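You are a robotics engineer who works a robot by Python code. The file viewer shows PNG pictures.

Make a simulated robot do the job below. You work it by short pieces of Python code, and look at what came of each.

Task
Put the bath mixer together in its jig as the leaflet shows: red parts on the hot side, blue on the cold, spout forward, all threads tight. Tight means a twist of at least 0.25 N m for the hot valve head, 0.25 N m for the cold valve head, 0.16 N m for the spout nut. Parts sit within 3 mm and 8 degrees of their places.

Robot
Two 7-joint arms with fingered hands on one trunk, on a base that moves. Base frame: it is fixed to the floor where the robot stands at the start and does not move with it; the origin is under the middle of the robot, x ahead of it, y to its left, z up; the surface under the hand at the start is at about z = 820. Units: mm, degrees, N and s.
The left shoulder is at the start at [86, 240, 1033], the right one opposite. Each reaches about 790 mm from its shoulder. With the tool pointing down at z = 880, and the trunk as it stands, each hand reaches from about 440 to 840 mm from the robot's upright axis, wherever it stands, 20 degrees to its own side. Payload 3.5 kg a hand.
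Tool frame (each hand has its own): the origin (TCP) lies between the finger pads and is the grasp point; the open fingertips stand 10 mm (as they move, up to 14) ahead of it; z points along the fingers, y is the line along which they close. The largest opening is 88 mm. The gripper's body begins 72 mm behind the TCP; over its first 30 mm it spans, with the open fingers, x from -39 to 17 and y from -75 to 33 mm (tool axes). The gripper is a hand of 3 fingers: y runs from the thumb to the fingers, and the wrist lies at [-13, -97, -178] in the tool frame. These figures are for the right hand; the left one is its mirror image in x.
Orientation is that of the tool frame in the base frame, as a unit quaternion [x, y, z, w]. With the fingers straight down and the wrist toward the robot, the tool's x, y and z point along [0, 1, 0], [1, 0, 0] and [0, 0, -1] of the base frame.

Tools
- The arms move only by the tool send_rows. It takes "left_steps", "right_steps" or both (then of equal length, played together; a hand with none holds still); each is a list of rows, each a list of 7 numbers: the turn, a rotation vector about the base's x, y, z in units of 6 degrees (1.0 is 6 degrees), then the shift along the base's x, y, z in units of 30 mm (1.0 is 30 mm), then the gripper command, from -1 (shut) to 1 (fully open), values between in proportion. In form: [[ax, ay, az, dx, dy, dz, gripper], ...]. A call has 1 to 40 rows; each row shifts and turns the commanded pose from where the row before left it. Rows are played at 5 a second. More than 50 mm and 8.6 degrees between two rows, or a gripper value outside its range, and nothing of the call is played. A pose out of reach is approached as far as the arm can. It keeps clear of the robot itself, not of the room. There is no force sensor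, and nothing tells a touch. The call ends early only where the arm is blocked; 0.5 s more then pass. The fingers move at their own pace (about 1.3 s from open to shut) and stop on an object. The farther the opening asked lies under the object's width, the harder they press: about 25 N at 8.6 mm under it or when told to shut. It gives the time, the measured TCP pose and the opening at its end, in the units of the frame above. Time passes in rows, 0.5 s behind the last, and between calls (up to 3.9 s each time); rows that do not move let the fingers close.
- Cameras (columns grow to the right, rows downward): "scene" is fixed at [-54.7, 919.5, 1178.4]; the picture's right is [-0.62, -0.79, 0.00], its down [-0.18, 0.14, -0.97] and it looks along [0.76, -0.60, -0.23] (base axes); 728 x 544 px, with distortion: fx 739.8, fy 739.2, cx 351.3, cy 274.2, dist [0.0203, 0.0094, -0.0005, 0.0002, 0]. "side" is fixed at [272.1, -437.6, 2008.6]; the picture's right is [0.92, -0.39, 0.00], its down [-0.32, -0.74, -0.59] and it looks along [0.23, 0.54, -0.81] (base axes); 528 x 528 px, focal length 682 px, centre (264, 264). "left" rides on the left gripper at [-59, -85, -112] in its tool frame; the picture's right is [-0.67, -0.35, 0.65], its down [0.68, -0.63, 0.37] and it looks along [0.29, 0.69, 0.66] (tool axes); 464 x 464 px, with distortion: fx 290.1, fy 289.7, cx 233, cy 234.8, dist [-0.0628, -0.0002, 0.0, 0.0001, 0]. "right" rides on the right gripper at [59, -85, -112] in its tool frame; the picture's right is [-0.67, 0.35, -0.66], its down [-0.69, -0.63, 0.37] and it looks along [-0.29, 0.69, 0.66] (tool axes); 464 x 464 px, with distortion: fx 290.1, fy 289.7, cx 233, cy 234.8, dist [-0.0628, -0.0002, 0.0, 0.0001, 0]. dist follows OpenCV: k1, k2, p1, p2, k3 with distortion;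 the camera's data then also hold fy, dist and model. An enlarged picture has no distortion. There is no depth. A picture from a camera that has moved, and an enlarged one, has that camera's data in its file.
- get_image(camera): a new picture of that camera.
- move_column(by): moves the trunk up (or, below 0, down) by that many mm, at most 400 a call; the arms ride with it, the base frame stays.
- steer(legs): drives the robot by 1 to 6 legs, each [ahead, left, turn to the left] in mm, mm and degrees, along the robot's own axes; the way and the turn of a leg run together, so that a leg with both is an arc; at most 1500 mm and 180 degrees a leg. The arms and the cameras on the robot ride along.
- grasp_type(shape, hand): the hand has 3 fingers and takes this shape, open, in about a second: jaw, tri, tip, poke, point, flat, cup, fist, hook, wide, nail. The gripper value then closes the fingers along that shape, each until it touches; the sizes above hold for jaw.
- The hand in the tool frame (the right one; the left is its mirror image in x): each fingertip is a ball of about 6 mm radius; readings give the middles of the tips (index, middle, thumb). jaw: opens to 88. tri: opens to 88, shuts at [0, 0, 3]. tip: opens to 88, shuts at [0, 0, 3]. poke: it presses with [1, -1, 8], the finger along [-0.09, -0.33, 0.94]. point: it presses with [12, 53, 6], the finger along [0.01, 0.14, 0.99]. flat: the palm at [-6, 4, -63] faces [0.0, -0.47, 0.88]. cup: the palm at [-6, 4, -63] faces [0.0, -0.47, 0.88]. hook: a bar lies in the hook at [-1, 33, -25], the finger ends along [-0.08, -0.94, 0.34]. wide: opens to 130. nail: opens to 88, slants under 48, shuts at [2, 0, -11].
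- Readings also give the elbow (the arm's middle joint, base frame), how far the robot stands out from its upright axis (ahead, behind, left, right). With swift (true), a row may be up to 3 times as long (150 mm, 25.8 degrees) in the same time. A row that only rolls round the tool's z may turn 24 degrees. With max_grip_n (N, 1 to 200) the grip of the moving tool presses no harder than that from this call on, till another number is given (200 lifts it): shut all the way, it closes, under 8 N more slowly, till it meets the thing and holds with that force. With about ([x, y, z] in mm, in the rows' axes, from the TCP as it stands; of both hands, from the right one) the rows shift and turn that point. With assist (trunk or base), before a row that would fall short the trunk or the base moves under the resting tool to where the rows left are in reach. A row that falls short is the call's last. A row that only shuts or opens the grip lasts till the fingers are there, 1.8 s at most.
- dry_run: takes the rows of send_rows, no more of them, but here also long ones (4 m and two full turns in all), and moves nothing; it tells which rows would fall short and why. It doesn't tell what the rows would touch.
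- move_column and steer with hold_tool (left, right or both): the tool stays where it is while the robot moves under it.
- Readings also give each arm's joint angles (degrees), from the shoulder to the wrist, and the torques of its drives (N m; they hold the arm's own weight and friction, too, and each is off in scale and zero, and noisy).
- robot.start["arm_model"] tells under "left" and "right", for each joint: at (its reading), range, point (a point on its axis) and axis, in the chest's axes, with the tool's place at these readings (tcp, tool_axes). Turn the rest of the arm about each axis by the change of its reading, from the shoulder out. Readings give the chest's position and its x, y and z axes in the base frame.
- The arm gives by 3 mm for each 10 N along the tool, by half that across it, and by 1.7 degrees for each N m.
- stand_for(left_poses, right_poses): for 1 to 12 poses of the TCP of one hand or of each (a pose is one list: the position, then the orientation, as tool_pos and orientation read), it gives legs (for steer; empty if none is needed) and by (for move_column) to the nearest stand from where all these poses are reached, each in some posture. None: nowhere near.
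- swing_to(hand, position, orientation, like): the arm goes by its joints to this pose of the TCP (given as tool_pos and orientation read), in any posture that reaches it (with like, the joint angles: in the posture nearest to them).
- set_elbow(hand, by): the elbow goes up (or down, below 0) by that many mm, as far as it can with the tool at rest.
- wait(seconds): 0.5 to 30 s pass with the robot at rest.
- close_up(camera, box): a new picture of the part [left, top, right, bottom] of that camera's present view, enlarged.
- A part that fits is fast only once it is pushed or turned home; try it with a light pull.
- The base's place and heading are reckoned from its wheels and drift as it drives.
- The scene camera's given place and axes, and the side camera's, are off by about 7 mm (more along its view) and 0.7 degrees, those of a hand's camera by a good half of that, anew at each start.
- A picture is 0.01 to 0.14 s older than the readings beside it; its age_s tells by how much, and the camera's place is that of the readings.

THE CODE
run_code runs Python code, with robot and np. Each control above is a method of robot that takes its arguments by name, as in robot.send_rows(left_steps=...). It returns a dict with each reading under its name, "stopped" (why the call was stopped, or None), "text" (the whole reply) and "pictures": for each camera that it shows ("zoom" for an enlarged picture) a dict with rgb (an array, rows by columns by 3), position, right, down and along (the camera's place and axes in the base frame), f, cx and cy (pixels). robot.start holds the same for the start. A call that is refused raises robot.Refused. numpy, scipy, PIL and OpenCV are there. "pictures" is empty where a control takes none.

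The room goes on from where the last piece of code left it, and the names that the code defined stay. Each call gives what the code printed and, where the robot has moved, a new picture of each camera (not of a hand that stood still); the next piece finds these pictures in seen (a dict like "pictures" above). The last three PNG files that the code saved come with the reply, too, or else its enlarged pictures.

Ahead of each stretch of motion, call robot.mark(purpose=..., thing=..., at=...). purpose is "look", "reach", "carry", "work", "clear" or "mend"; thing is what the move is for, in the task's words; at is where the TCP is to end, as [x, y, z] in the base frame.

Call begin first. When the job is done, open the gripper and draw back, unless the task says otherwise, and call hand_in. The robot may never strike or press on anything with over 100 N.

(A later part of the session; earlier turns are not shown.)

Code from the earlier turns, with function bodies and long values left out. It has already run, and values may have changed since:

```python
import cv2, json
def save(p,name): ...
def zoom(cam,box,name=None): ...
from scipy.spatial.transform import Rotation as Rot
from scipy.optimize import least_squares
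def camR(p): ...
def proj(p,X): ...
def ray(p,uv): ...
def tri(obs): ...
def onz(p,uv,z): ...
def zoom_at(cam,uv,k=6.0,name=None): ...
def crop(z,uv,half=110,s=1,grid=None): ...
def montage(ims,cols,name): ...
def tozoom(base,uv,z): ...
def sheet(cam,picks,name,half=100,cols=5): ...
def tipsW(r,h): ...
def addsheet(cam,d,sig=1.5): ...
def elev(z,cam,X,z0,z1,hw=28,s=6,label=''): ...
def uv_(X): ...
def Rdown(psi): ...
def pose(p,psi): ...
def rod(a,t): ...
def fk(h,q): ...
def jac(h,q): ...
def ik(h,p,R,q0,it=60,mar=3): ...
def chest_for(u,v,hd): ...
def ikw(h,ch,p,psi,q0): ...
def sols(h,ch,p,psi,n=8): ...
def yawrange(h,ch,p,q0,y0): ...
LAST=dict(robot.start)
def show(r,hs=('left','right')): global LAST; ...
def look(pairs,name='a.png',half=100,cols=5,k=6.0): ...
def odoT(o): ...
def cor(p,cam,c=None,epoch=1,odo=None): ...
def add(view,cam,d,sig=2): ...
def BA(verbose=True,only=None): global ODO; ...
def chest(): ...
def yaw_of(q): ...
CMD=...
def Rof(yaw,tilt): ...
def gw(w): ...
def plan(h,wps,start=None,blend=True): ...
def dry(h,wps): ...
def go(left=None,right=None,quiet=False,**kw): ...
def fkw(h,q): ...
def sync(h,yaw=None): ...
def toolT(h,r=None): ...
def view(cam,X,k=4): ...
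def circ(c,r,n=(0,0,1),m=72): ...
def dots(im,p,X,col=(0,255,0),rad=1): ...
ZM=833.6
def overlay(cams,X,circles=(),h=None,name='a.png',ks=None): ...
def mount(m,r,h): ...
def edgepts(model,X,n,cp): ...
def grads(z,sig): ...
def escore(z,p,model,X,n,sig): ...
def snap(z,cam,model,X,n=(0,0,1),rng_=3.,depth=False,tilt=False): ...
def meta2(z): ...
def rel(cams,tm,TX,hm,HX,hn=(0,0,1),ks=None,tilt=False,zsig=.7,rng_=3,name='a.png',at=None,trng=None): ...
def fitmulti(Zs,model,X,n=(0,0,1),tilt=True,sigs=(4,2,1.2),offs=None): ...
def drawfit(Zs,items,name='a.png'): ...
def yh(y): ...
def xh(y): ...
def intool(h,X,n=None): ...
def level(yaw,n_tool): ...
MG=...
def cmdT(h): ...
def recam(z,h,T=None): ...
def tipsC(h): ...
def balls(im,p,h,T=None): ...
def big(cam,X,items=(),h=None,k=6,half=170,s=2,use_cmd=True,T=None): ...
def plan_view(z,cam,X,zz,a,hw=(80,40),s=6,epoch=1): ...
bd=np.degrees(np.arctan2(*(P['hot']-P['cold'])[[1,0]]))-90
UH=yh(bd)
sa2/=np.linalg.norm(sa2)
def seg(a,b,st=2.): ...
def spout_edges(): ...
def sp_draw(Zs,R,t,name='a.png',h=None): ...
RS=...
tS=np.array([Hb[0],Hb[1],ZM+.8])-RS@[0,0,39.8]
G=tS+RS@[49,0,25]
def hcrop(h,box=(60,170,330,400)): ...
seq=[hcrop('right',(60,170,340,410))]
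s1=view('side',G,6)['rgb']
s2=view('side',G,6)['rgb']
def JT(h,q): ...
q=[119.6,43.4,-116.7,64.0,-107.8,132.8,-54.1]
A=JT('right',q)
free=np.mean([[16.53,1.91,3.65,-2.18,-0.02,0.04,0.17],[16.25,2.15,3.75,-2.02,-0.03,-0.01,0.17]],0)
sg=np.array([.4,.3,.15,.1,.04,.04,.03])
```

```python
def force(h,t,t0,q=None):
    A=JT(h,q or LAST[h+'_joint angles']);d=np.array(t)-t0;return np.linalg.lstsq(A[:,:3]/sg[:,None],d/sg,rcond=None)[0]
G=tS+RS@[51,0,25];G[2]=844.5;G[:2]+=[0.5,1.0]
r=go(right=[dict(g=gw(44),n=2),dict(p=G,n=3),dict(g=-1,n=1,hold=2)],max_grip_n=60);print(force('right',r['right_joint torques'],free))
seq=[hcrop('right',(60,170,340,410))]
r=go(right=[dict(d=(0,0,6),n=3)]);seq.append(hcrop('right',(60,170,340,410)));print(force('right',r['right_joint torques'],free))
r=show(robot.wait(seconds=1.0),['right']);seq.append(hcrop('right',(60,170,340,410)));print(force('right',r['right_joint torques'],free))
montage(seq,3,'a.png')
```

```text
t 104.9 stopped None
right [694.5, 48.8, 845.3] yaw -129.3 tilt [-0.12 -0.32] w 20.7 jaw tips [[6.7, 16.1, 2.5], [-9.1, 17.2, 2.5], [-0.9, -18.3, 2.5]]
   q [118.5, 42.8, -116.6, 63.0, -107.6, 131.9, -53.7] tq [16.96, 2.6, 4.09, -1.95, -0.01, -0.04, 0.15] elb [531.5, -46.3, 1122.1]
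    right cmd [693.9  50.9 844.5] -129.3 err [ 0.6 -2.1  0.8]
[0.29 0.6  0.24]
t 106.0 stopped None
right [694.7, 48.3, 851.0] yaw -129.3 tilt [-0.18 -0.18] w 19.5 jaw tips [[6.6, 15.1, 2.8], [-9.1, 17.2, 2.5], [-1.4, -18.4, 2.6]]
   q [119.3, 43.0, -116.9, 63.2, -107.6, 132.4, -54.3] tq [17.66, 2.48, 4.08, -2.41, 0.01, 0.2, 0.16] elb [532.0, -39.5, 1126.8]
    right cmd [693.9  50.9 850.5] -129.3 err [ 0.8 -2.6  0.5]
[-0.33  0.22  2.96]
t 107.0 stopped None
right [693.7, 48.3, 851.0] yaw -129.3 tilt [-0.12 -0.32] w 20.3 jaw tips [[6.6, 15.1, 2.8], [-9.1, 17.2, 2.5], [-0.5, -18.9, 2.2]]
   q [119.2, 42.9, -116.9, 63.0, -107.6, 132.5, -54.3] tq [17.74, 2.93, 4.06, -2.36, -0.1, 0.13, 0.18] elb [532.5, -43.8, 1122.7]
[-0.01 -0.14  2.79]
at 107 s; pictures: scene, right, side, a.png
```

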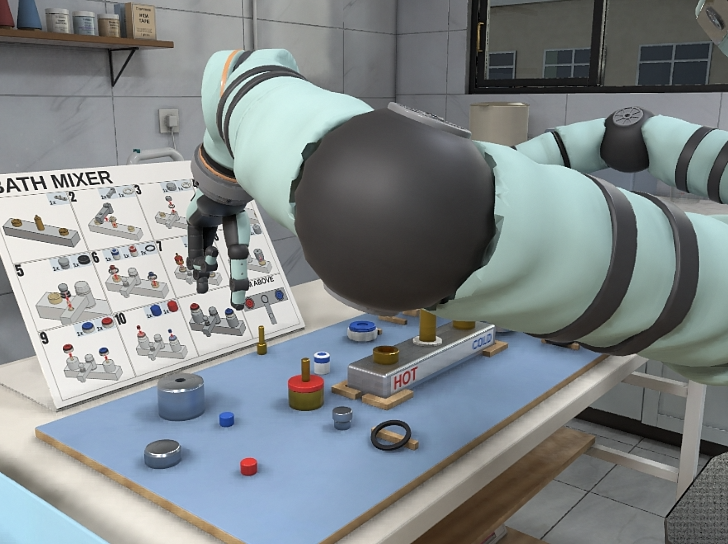

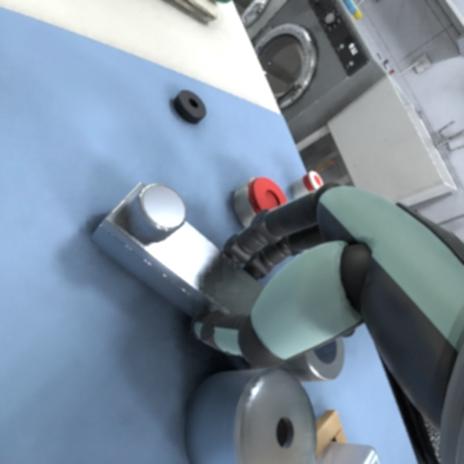

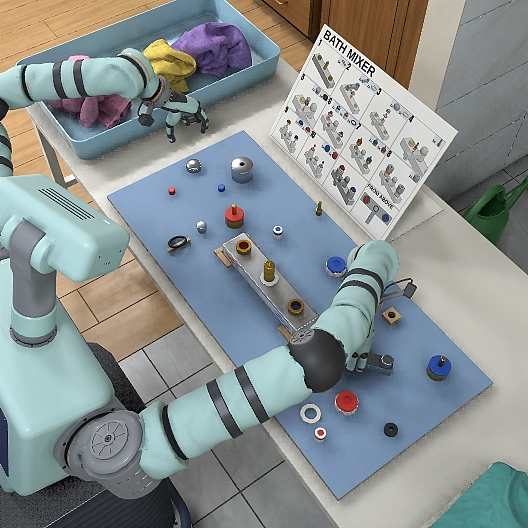

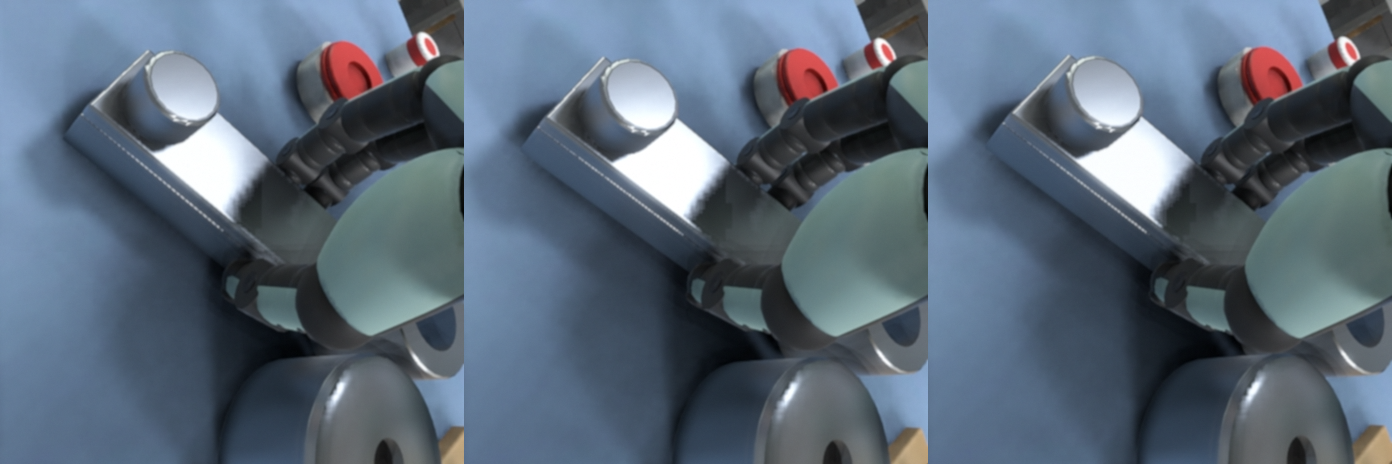

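```python
def sp_feats():
    F=[]
    for y in(-14,14):
        for z in(13.9,35.7): F.append(('l',(16,y,z),(117,y,z)))
        F.append(('l',(118,y,14.5),(118,y,35)))
    for z in(13.9,35.7): F.append(('l',(118,-13,z),(118,13,z)))
    return F
def pts_tan(F):
    A=[];T=[]
    for f in F:
        if f[0]=='l':
            s=seg(f[1],f[2],1.5);A.append(s);d=np.array(f[2],float)-f[1];T.append(np.tile(d/np.linalg.norm(d),(len(s),1)))
        else:
            s=circ(f[1],f[2],m=48);A.append(s);t=np.cross([0,0,1.],s-f[1]);T.append(t/np.linalg.norm(t,axis=1)[:,None])
    return np.vstack(A),np.vstack(T)
def escore2(z,p,pts,tan,sig):
    uv=proj(p,pts)-.5;t=proj(p,pts+.1*tan)-.5-uv;t/=np.linalg.norm(t,axis=1)[:,None]+1e-9
    gx,gy=grads(z,sig);mx=uv[None,:,0].astype(np.float32);my=uv[None,:,1].astype(np.float32)
    a=cv2.remap(gx,mx,my,cv2.INTER_CUBIC)[0];b=cv2.remap(gy,mx,my,cv2.INTER_CUBIC)[0]
    gn=np.linalg.norm(-a*t[:,1:]+b*t[:,:1],axis=1);gt=np.linalg.norm(a*t[:,:1]+b*t[:,1:],axis=1)
    return np.mean(np.sqrt(np.maximum(gn-.7*gt,0)+.003))
Zs={'right':recam(view('right',G+10*sa2,1.6),'right'),'side':view('side',G+20*sa2,6)}
sp_draw(Zs,RS,tS+[0,0,5],h='right')
montage([Zs['right']['rgb'],Zs['side']['rgb']],2,'b.png')
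```

```text
at 107 s; pictures: a.png, b.png
```

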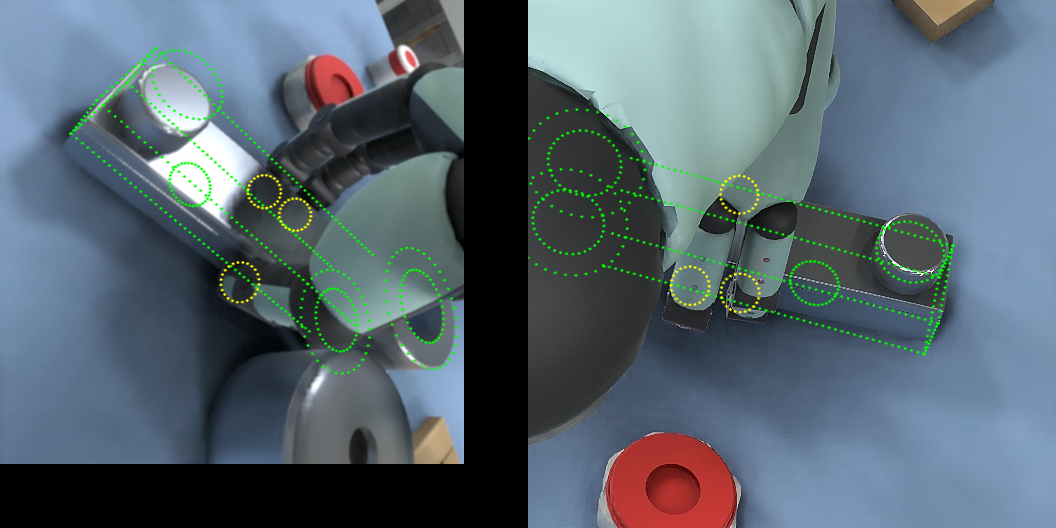

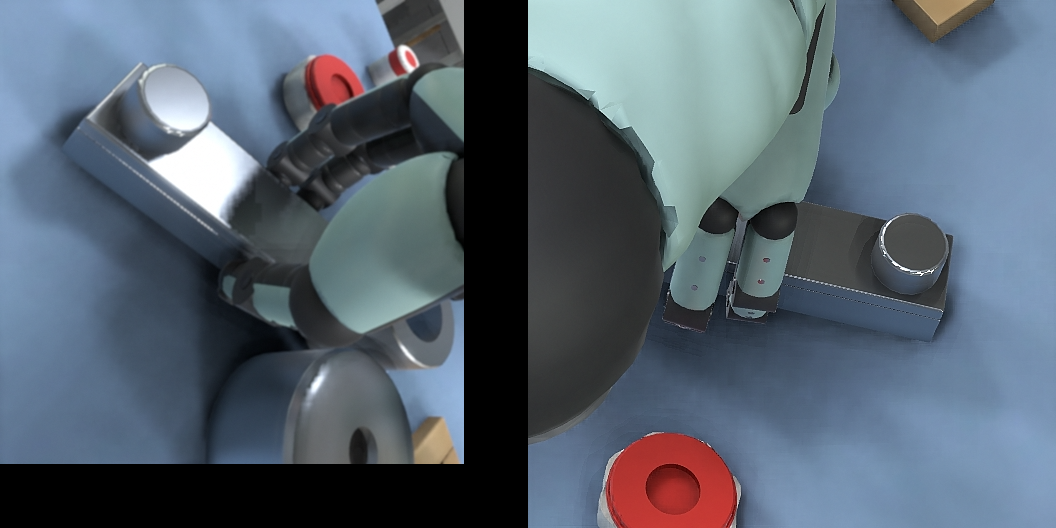

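```python
def sp_fit(Zs,pts,lines,R0,t0):
    ps={c:cor(meta2(z),c) for c,z in Zs.items()}
    def un(x): return Rot.from_rotvec(x[3:6]*.01).as_matrix()@R0,t0+x[:3]
    def f(x):
        R,t=un(x);o=[]
        for c,X,uv in pts: o+=list(proj(ps[c],R@np.array(X,float)+t)[0]-uv)
        for c,(y,z),uv in lines:
            a,b=proj(ps[c],np.array([[20,y,z],[118,y,z]])@R.T+t);d=(b-a)/np.linalg.norm(b-a);o.append(d[0]*(uv[1]-a[1])-d[1]*(uv[0]-a[0]))
        return np.r_[o,x*.02]
    s=least_squares(f,np.zeros(6));print('res',s.fun[:-6].round(1));return un(s.x)
R1,t1=sp_fit(Zs,[('right',(118,-14,35.7),(65,146)),('right',(118,-14,13.9),(88,116)),('right',(118,14,13.9),(141,63)),('side',(118,-14,13.9),(425,236)),('side',(118,14,13.9),(414,309)),('side',(118,14,35.7),(404,339))],
 [('side',(14,13.9),(258,275)),('side',(-14,13.9),(272,203)),('side',(14,35.7),(252,309)),('right',(-14,35.7),(218,268))],RS,tS+[0,0,5])
print(Rot.from_matrix(R1).as_euler('ZYX',degrees=True),'nose low',R1@[118,0,35.7]+t1,'hub low',R1@[0,0,39.8]+t1)
X,e=tri([(cor(Zs['right'],'right'),(175,97)),(cor(Zs['side'],'side'),(386,241))]);print('nozzle',R1.T@(X-t1),e)
print('tips in S',(tipsW(LAST,'right')-t1)@R1)
sp_draw(Zs,R1,t1)
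```

```text
res [-5.4  1.  -2.1  0.4  2.7 -5.4 -2.4 -3.9 -1.6  0.9 -3.8  2.5 -2.   2.5 -0.8 -1.1]
[-36.23   0.88 179.72] nose low [748.02  11.64 837.63] hub low [652.79  81.4  835.35]
nozzle [105.38  -0.61   0.61] [0.3094968339708191, 0.30949683397067335]
tips in S [[ 58.15  18.02  26.04]
 [ 42.36  19.29  26.  ]
 [ 52.85 -16.3   25.56]]
at 107 s; pictures: a.png
```

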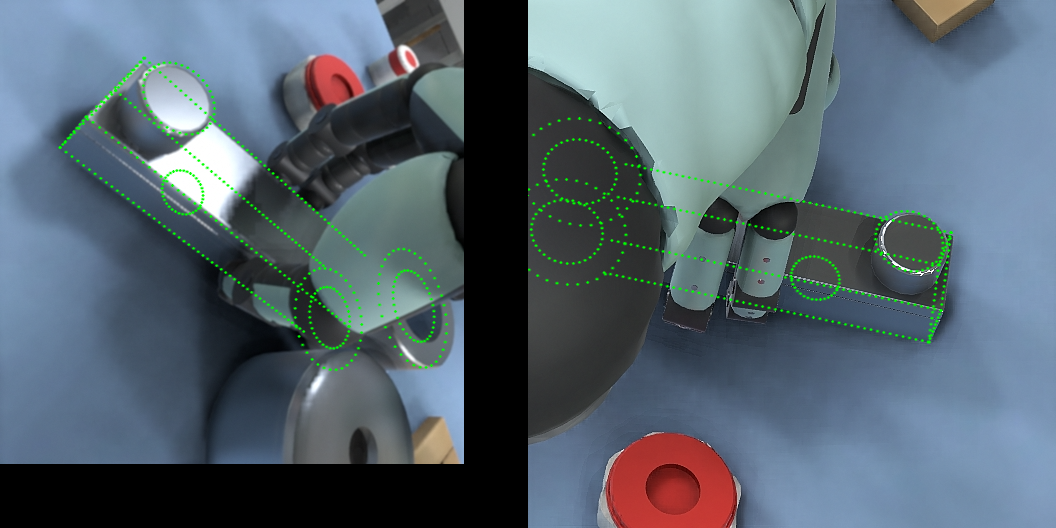

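```python
seq=[hcrop('right',(60,170,340,410))]
r=go(right=[dict(d=(0,0,-7.5),n=3)]);seq.append(hcrop('right',(60,170,340,410)));print(force('right',r['right_joint torques'],free))
r=show(robot.wait(seconds=0.5),['right']);seq.append(hcrop('right',(60,170,340,410)));print(force('right',r['right_joint torques'],free))
montage(seq,3,'a.png')
```

```text
t 107.8 stopped None
right [692.1, 49.2, 846.4] yaw -129.3 tilt [-0.08 -0.22] w 19.9 jaw tips [[6.6, 15.1, 2.8], [-9.0, 15.8, 2.6], [1.8, -18.7, 2.3]]
   q [118.5, 42.9, -116.6, 63.1, -107.6, 131.7, -53.6] tq [14.74, 1.5, 3.31, -1.48, 0.25, 0.19, 0.12] elb [532.5, -43.0, 1122.3]
    right cmd [693.9  50.9 843. ] -129.3 err [-1.8 -1.7  3.4]
[-1.75 -0.27 -2.47]
t 108.3 stopped None
right [692.1, 49.2, 846.4] yaw -129.2 tilt [-0.12 -0.32] w 19.9 jaw tips [[6.6, 15.1, 2.8], [-9.0, 15.8, 2.6], [1.8, -18.7, 2.3]]
   q [118.5, 42.9, -116.6, 63.1, -107.6, 131.7, -53.6] tq [15.32, 2.0, 3.59, -1.17, 0.19, 0.03, 0.13] elb [532.5, -43.0, 1122.3]
[-1.12  0.16 -3.15]
at 108 s; pictures: scene, right, side, a.png
```

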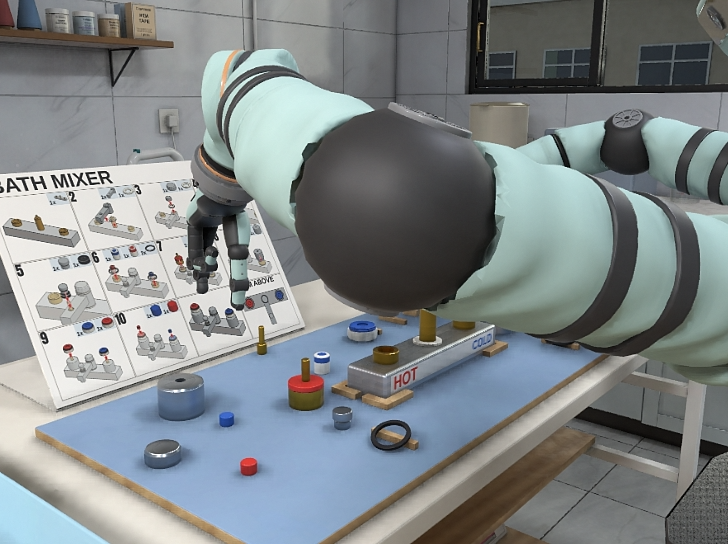

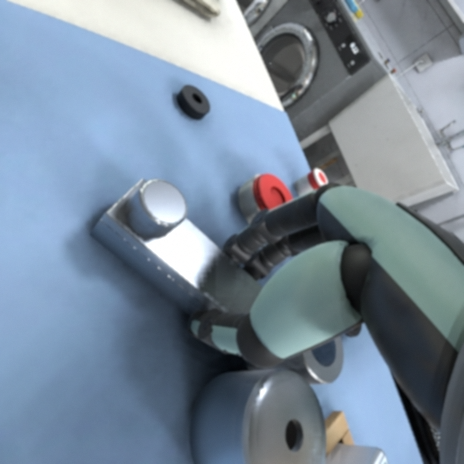

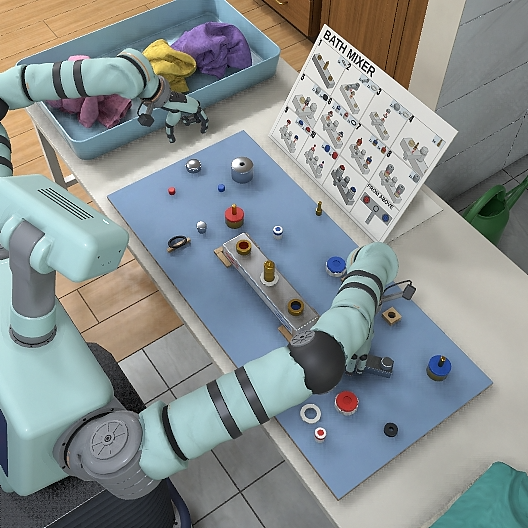

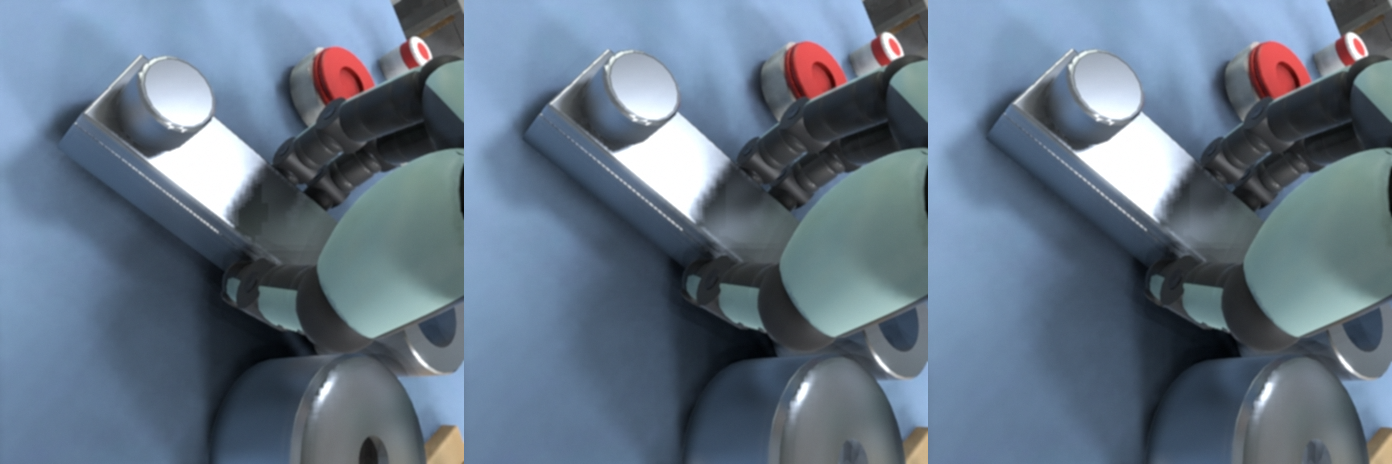

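```python
seq=[hcrop('right',(60,170,340,410))]
r=go(right=[dict(d=(0,0,-3.5),n=2)]);seq.append(hcrop('right',(60,170,340,410)));print(force('right',r['right_joint torques'],free))
r=go(right=[dict(d=(0,0,3),n=1),dict(d=12*sa2,n=3)]);seq.append(hcrop('right',(60,170,340,410)));print(force('right',r['right_joint torques'],free),sa2)
montage(seq,3,'a.png')
```

```text
t 108.9 stopped None
right [692.9, 48.8, 843.8] yaw -129.0 tilt [ 0.14 -0.29] w 20.4 jaw tips [[6.6, 15.1, 2.8], [-9.0, 15.8, 2.6], [1.8, -18.7, 2.3]]
   q [118.3, 42.8, -116.5, 63.0, -107.6, 131.5, -53.5] tq [11.34, 1.13, 2.18, -0.84, 0.39, -0.1, 0.04] elb [533.7, -46.3, 1120.9]
    right cmd [693.9  50.9 839.5] -129.3 err [-1.  -2.1  4.3]
[-1.92 -0.78 -9.33]
t 109.9 stopped None
right [701.5, 42.9, 844.7] yaw -129.3 tilt [-0.18 -0.18] w 20.1 jaw tips [[6.6, 15.1, 2.8], [-8.5, 16.7, 2.8], [-0.5, -19.2, 1.9]]
   q [118.2, 42.3, -117.8, 60.2, -107.6, 132.1, -56.5] tq [15.1, 3.18, 2.38, -2.29, -0.72, -0.7, 0.3] elb [535.6, -42.8, 1117.3]
    right cmd [703.19  43.3  842.5 ] -129.3 err [-1.69 -0.4   2.2 ]
[ 3.   -2.63 -4.3 ] [ 0.77 -0.63 -0.  ]
at 110 s; pictures: scene, right, side, a.png
```

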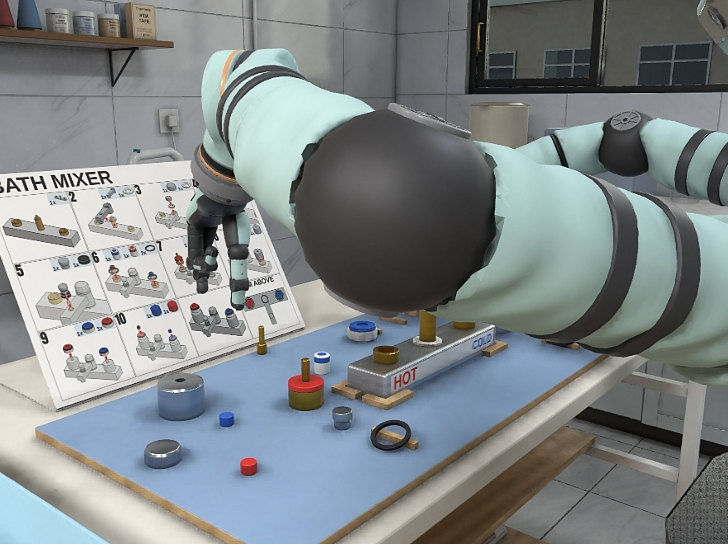

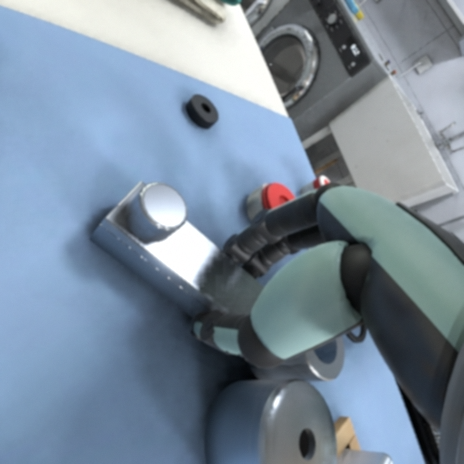

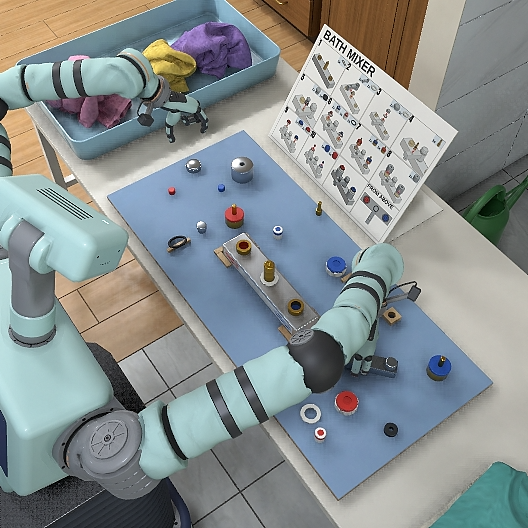

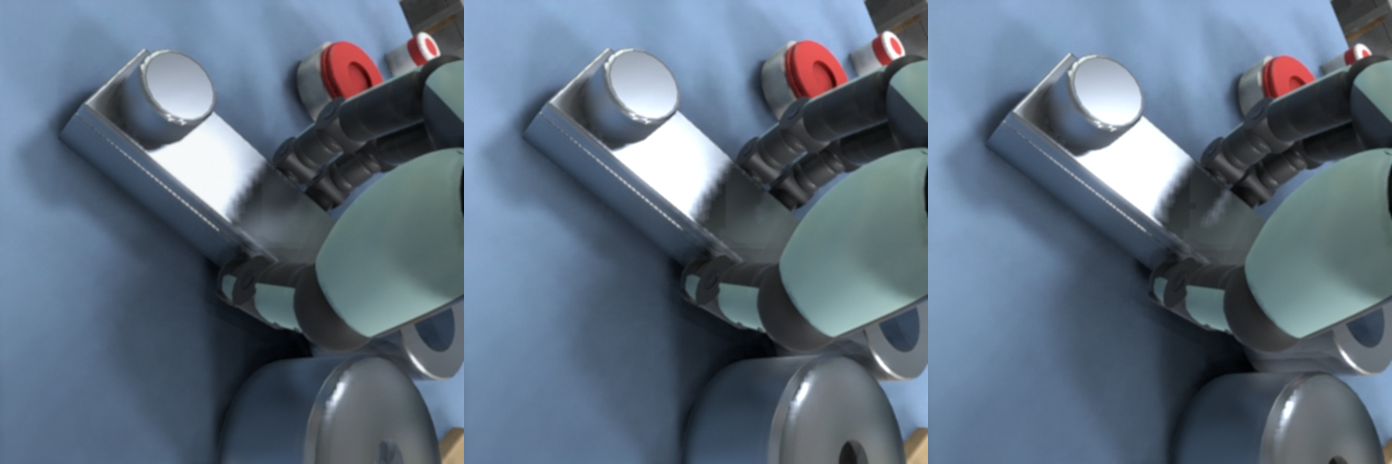

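```python
sa2=yh(-37.5)
Np=CMD['right']['p']+53*sa2;Np[2]=890
robot.mark(purpose='mend',thing='spout',at=[float(Np[0]),float(Np[1]),852.])
r=go(right=[dict(d=(0,0,1.5),g=gw(46),n=1,hold=2),dict(d=(0,0,42),n=2,via=1),dict(p=Np,n=2)],max_grip_n=200,quiet=True)
r=show(robot.grasp_type(shape='tip',hand='right'),['right']);CMD['right']['g']=1
def recam(z,h,T=None):
    """hand picture with its pose averaged over the picture's own data and the tool reading"""
    p,R=T or toolT(h);q=dict(z);R2=MG[h][1]@R.T;q['position']=(p+R@MG[h][0]+z['position'])/2
    M=R2+camR(z);U,_,Vt=np.linalg.svd(M);q['right'],q['down'],q['along']=U@Vt;return q
Xn=Np.copy();Xn[2]=850
Zs={'right':recam(view('right',Xn-20*sa2,2),'right'),'side':view('side',Xn-20*sa2,6)}
montage([Zs['right']['rgb'],Zs['side']['rgb']],2,'b.png')
```

```text
right cmd [745.24  11.04 890.  ] -129.3 err [ 0.26 -1.64  0.5 ]
t 113.2 stopped None
right [744.1, 9.4, 890.3] yaw -129.2 tilt [-0.12 -0.32] w 75.4 tip tips [[0.6, 48.9, 2.2], [-7.3, -2.9, -38.0], [0.2, -48.7, 0.2]]
   q [120.9, 37.9, -128.8, 42.0, -108.7, 140.4, -78.9] tq [17.21, 2.33, 2.18, -3.08, -0.17, -0.11, 0.18] elb [530.7, -20.0, 1125.5]
at 113 s; pictures: scene, right, side, b.png
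```

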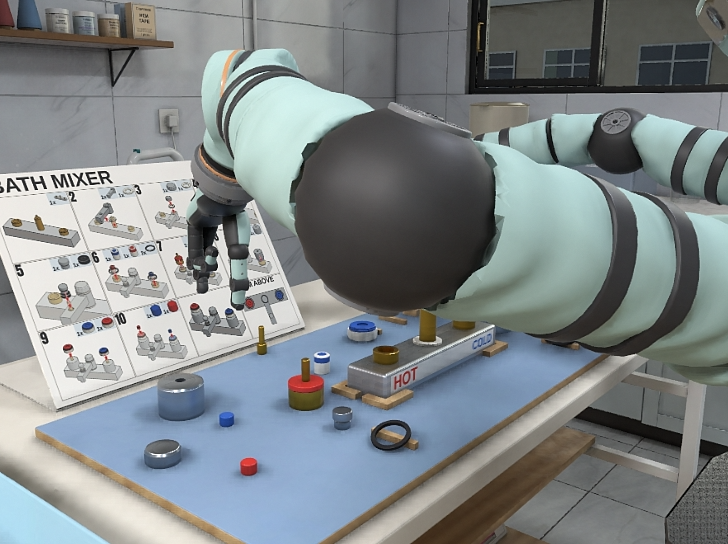

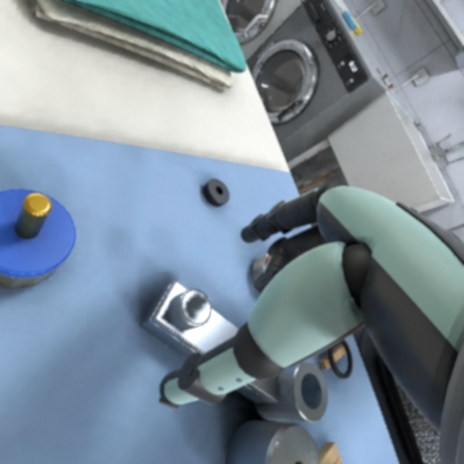

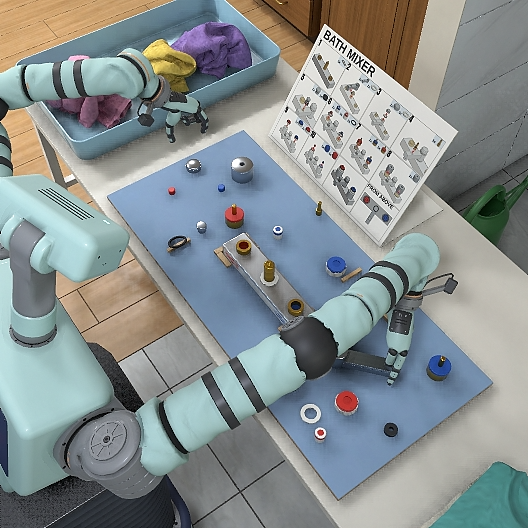

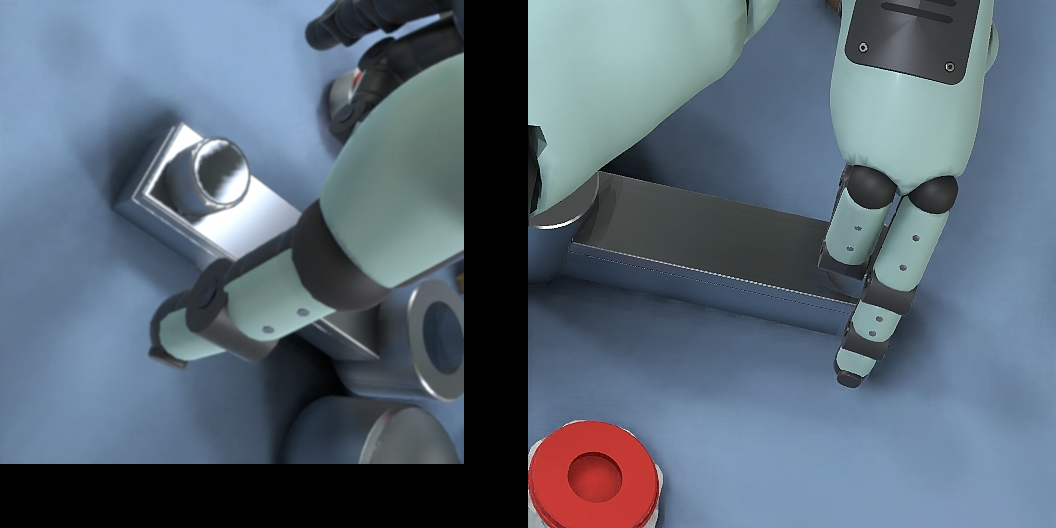

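```python
R1,t1=sp_fit(Zs,[('right',(118,-14,35.7),(113,207)),('right',(118,-14,13.9),(136,198)),('right',(118,14,13.9),(183,122)),('right',(104.5,0,.3),(222,170)),('right',(0,0,0),(444,338)),('side',(13,14,13.9),(45,241))],
 [('side',(14,13.9),(300,294)),('side',(-14,13.9),(290,221)),('side',(-14,13.9),(90,175)),('side',(14,35.7),(290,329))],RS,tS+12*sa2)
print(Rot.from_matrix(R1).as_euler('ZYX',degrees=True),'nose low',R1@[118,0,35.7]+t1,'hub low',R1@[0,0,39.8]+t1)
sp_draw(Zs,R1,t1,h='right')
a0=Rot.from_matrix(R1).as_euler('ZYX',degrees=True)[0];X0=yh(a0)
K0=R1@[103,0,23]+t1;K0[2]=ZM+.6+12.7;print(K0)
def lean(yaw,deg): return xh(yaw+90)*deg   # + leans the hand toward tool +x
def tcp_for(K,yaw,tilt): return np.array(K)-Rof(yaw,tilt).apply([0,0,2.8])
def wp(K,yaw,ln,**k): return dict(p=tcp_for(K,yaw,lean(yaw,ln)),yaw=yaw,tilt=lean(yaw,ln),**k)
print(Rof(-78,lean(-78,20)).apply([0,0,-1]))
HubF=np.array([765,50,ZM]);Piv=HubF+19*UH;Rr=np.hypot(122,23)
Kt=Piv+23*UH+[0,0,122+3]
half1=[wp(K0+[0,0,8],a0-90,0,n=2),wp(K0-25*X0+[0,0,60],a0-90,-3,n=4),wp(K0-22*X0+[0,0,112],a0-90,-8,n=4),wp(Kt,-78,-12,n=8)]
th0=np.degrees(np.arctan2(122,23));half2=[]
for f in np.linspace(0,1,16)[1:]:
    th=np.radians(th0+90*f);half2.append(wp(Piv+Rr*np.cos(th)*UH+[0,0,Rr*np.sin(th)+1*(1-f)],-78,-12-13*f,n=1))
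dry('right',[wp(K0,a0-90,0,n=2)]+half1+half2)
print(half2[-1])
```

```text
res [-3.7 -0.5  2.2 -0.9  0.8 -3.  -2.5  3.2  1.7 -0.3 -2.5  0.5 -1.6  4.4  0.2 -2.2]
[-35.31   2.25 176.32] nose low [756.79   2.82 834.69] hub low [660.29  70.85 835.24]
[745.44  11.86 846.9 ]
[0.33 0.07 0.94]
35 every row is in reach
{'p': array([663.13,  28.19, 859.14]), 'yaw': -78, 'tilt': array([  5.2 , -24.45,  -0.  ]), 'n': 1}
at 115 s; pictures: scene, side, a.png
```

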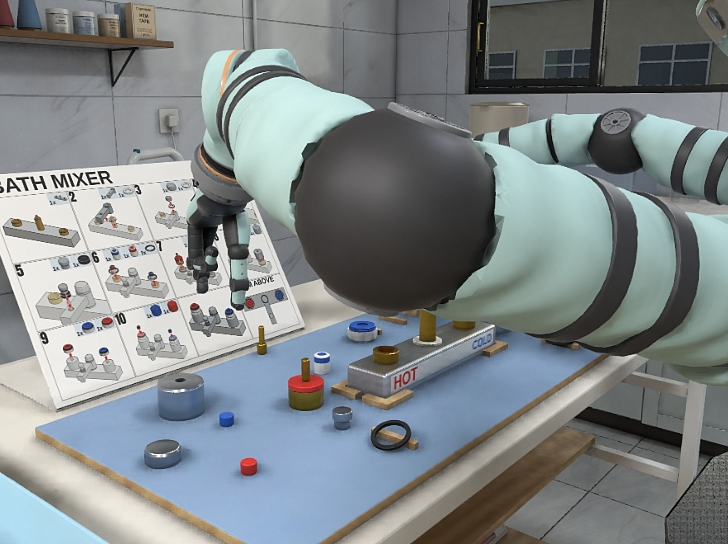

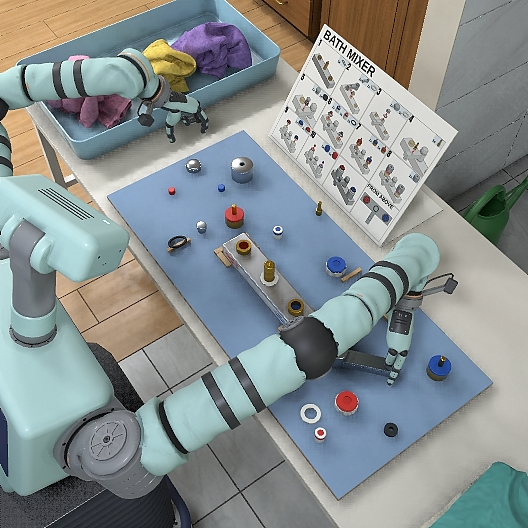

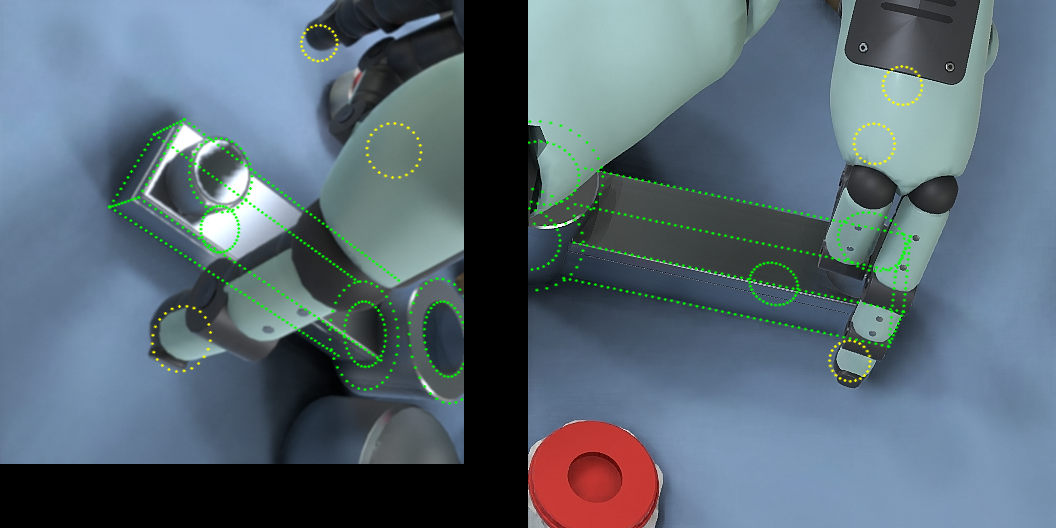

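```python
CMD['right']['p']=CMD['right']['p']+[-.3,-1.7,.8]
r=go(right=[wp(K0+[0,0,22],a0-90,0,n=3,g=gw(44)),wp(K0,a0-90,0,n=3,hold=1)],quiet=True);free=np.array(r['right_joint torques'])
r=go(right=[dict(g=-1,n=1,hold=1)],max_grip_n=9)
seq=[hcrop('right',(120,200,360,420))]
r=go(right=[wp(K0-1.5*X0+[0,0,8],a0-90,0,n=2),wp(K0-7*X0+[0,0,25],a0-90,0,n=2)]);seq.append(hcrop('right',(120,200,360,420)));print(force('right',r['right_joint torques'],free))
montage(seq+[view('side',K0-30*X0,5)['rgb']],3,'a.png')
```

```text
right cmd [745.44  11.86 849.7 ] -125.3 err [ 0.16 -0.86 -1.3 ]
t 121.4 stopped None
right [744.4, 11.8, 850.0] yaw -125.2 tilt [-0.03 -0.11] w 22.6 tip tips [[0.1, 16.9, 3.1], [-6.4, -2.6, -47.9], [0.2, -18.3, 1.8]]
   q [117.0, 38.1, -124.6, 45.1, -108.3, 132.6, -73.1] tq [17.89, 2.48, 2.41, -3.24, -0.28, -0.14, 0.16] elb [536.1, -22.9, 1105.0]
    right cmd [745.44  11.86 849.7 ] -125.3 err [-1.04 -0.06  0.3 ]
t 122.7 stopped None
right [739.9, 16.3, 875.1] yaw -125.2 tilt [-0.03 -0.11] w 22.6 tip tips [[0.1, 16.9, 3.1], [-6.9, -2.3, -48.9], [0.2, -18.3, 1.8]]
   q [120.6, 39.6, -125.6, 48.5, -108.3, 134.7, -73.5] tq [17.47, 1.92, 2.73, -2.89, -0.07, 0.14, 0.13] elb [530.8, -27.6, 1125.4]
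    right cmd [739.72  15.91 874.7 ] -125.3 err [0.18 0.39 0.4 ]
[-0.53  0.27  1.51]
at 123 s; pictures: scene, right, side, a.png
```

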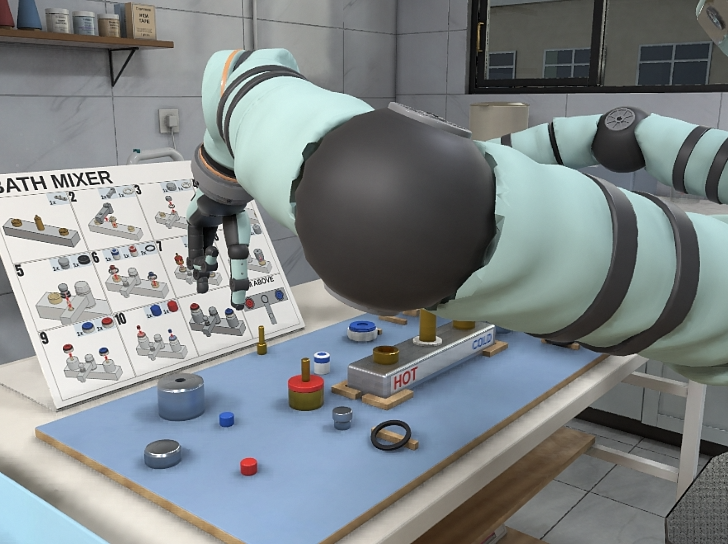

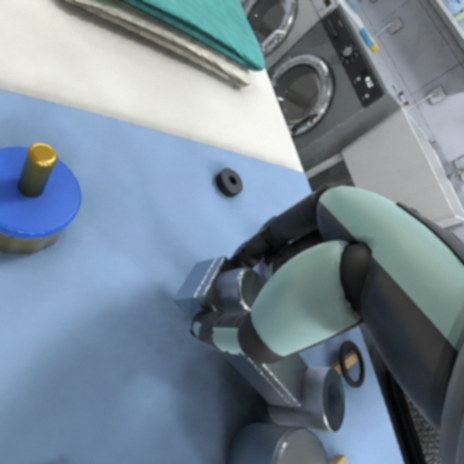

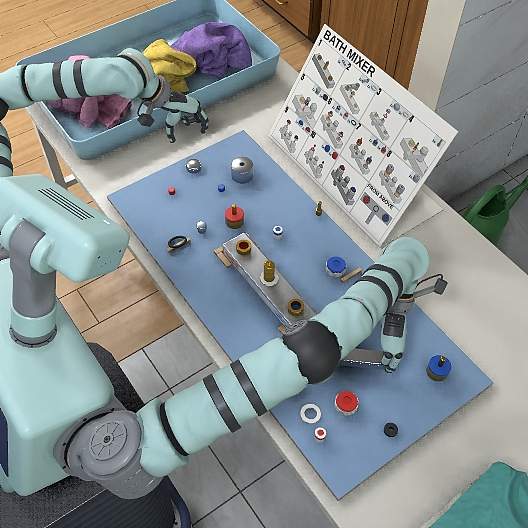

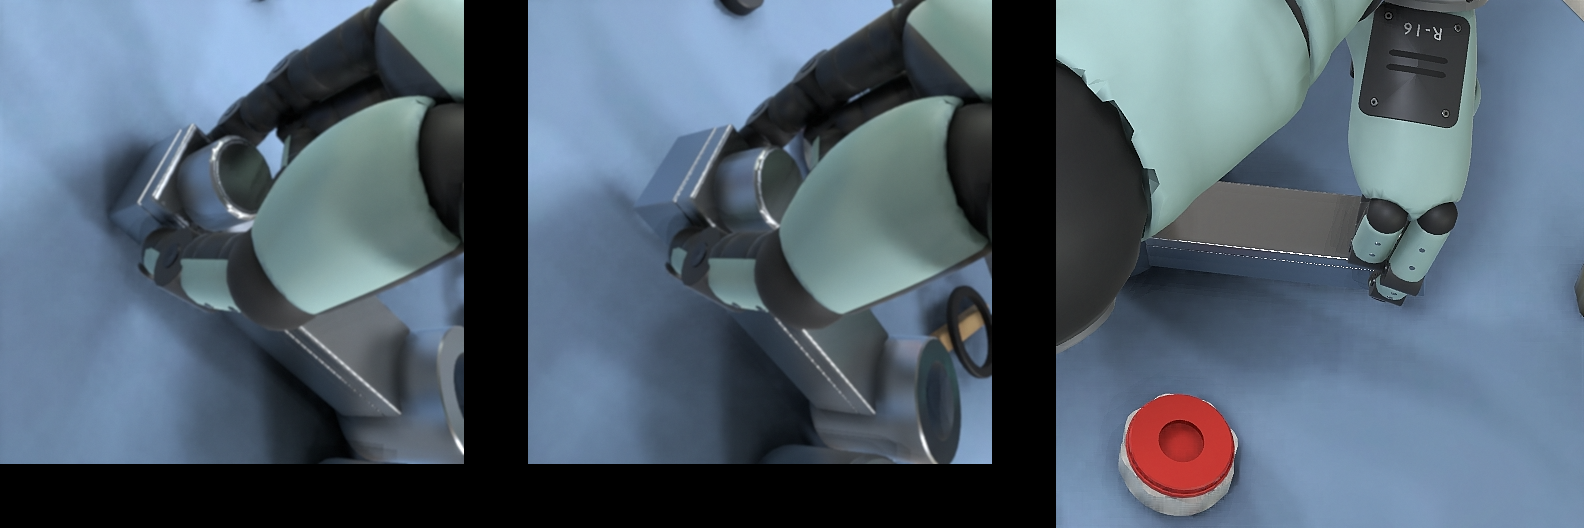

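```python
r=go(right=[wp(K0-20*X0+[0,0,60],a0-90,-4,n=4),wp(K0-22*X0+[0,0,92],a0-90,-10,n=5),wp(K0-25*X0+[0,0,106],a0-90,-15,n=4,hold=1)]);print(force('right',r['right_joint torques'],free))
Kc=K0-25*X0+[0,0,106]
Zs={'right':recam(view('right',Kc-[0,0,50],1.5),'right'),'side':view('side',Kc-[0,0,60],4)}
montage([Zs['right']['rgb'],Zs['side']['rgb']],2,'b.png')
```

```text
t 125.9 stopped None
right [723.4, 26.0, 956.9] yaw -125.2 tilt [12.3  -8.55] w 22.4 tip tips [[0.1, 16.9, 3.1], [-6.9, -2.3, -48.9], [0.2, -18.3, 1.8]]
   q [133.4, 44.0, -124.6, 65.5, -116.9, 137.4, -58.9] tq [16.87, 1.92, 3.26, -3.37, -0.3, -0.11, 0.2] elb [507.5, -38.0, 1189.4]
    right cmd [724.44  26.73 955.6 ] -125.3 err [-1.04 -0.73  1.3 ]
[0.99 1.05 2.45]
at 126 s; pictures: scene, right, side, b.png
```

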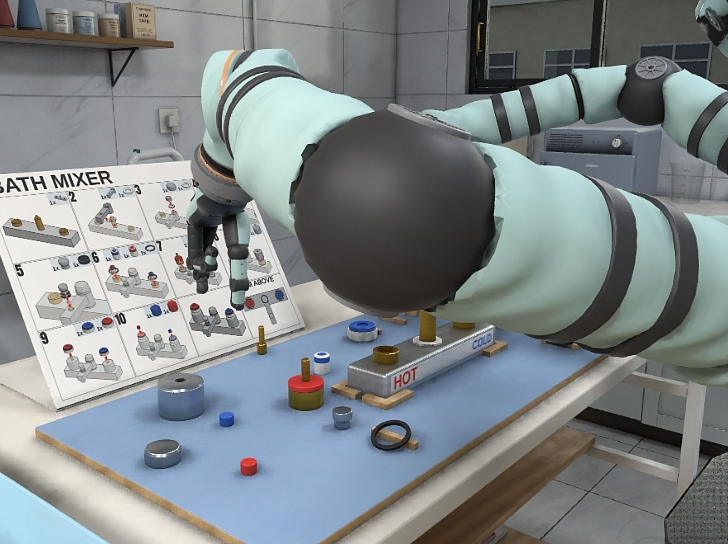

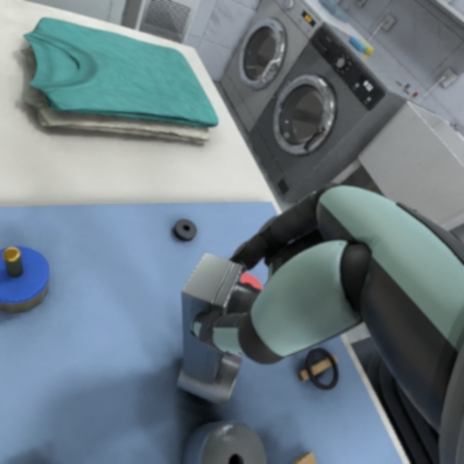

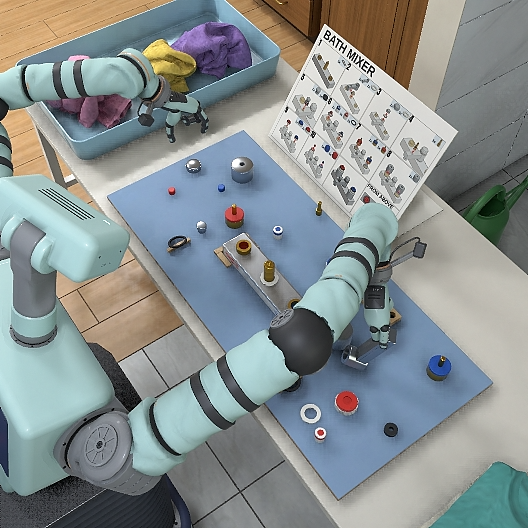

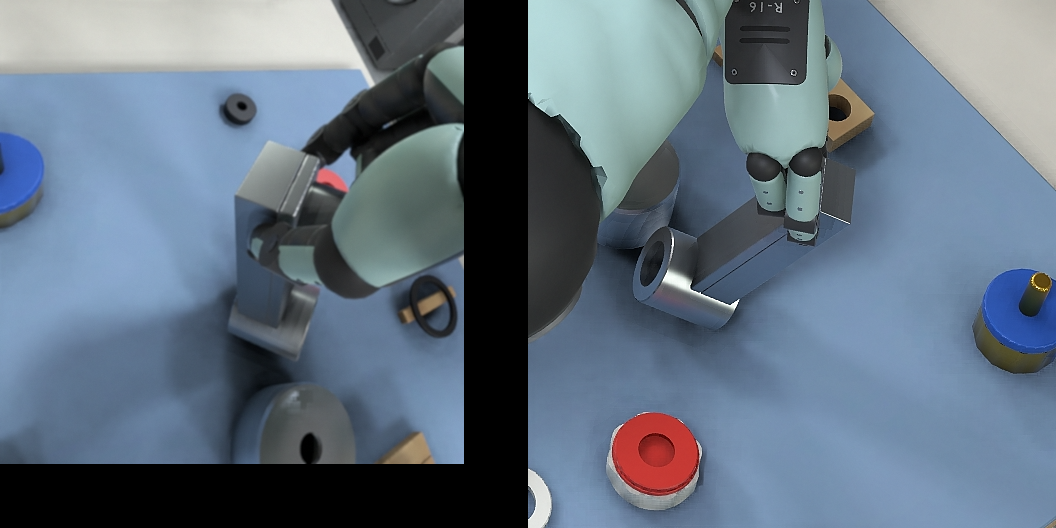

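```python
Rg=(Rot.from_euler('z',a0,degrees=True)*Rot.from_euler('y',-70,degrees=True)*Rot.from_euler('x',180,degrees=True)).as_matrix()
R2,t2=sp_fit(Zs,[('right',(118,-14,35.7),(235,193)),('right',(118,14,35.7),(268,141)),('right',(118,-14,13.9),(277,213)),('right',(118,14,13.9),(319,157)),('side',(0,0,0),(125,263)),('side',(118,14,35.7),(324,221)),('side',(118,-14,35.7),(327,168))],[('side',(14,13.9),(170,291))],Rg,Kc-Rg@[103,0,23])
print(Rot.from_matrix(R2).as_euler('ZYX',degrees=True),'tips in S',(tipsW(LAST,'right')-t2)@R2,'rim',R2@[-19,0,39.8]+t2)
sp_draw(Zs,R2,t2,h='right')
```

```text
res [-6.4  0.4 -0.5 -3.2 10.5  6.3  1.2  1.6  1.1  2.4  2.3  3.5  7.3  3.8  4.3]
[-32.84 -66.07 174.98] tips in S [[102.88  17.95  20.95]
 [139.19   1.37 -18.15]
 [104.6  -17.14  18.43]] rim [697.29  42.03 834.24]
at 126 s; pictures: a.png
```

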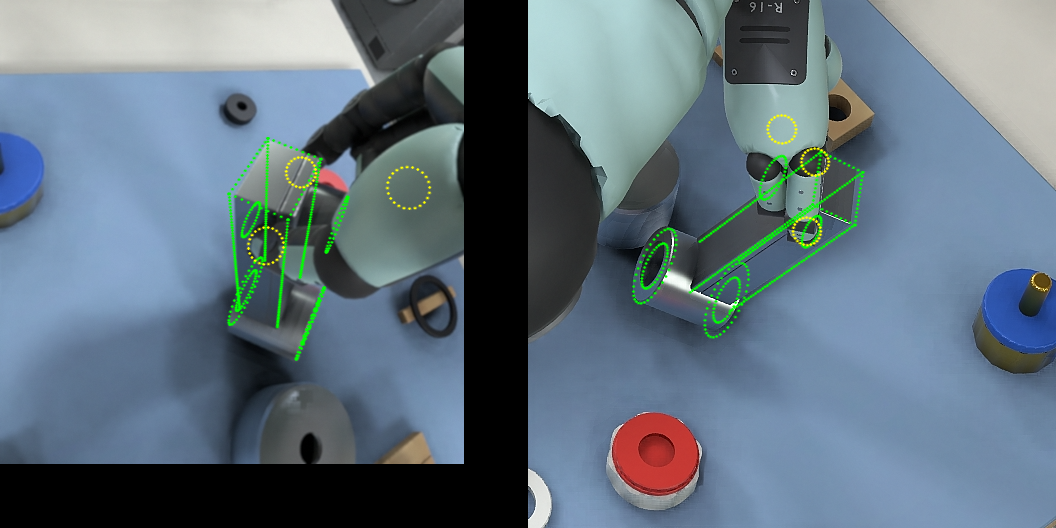

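```python
Kt=Piv+23*UH;Kt[2]=ZM+129
r=go(right=[wp(Kc+[0,0,10],a0-90,-15,n=3),wp(Kt,-78,-18,n=9,hold=1)]);print(force('right',r['right_joint torques'],free))
Zs={'right':recam(view('right',Kt-[0,0,50],1.8),'right'),'side':view('side',Kt-[0,0,60],4.5)}
montage([Zs['right']['rgb'],Zs['side']['rgb']],2,'b.png')
Rg=(Rot.from_euler('z',bd,degrees=True)*Rot.from_euler('y',-80,degrees=True)*Rot.from_euler('x',180,degrees=True)).as_matrix();tg=Kt-Rg@[103,0,22]
sp_draw(Zs,Rg,tg,h='right')
```

```text
t 128.9 stopped None
right [803.4, 57.3, 966.5] yaw -77.7 tilt [17.16  3.56] w 22.5 tip tips [[0.1, 16.9, 3.1], [-6.9, -2.3, -48.9], [0.3, -18.0, 3.1]]
   q [132.2, 47.7, -118.1, 70.3, -123.7, 105.7, -75.7] tq [17.65, 2.38, 4.81, -3.21, -0.63, -0.28, 0.25] elb [508.1, -57.9, 1187.4]
    right cmd [805.22  58.61 965.26] -78 err [-1.82 -1.31  1.24]
[-0.03  2.3   5.36]
at 129 s; pictures: scene, right, side, b.png, a.png
```

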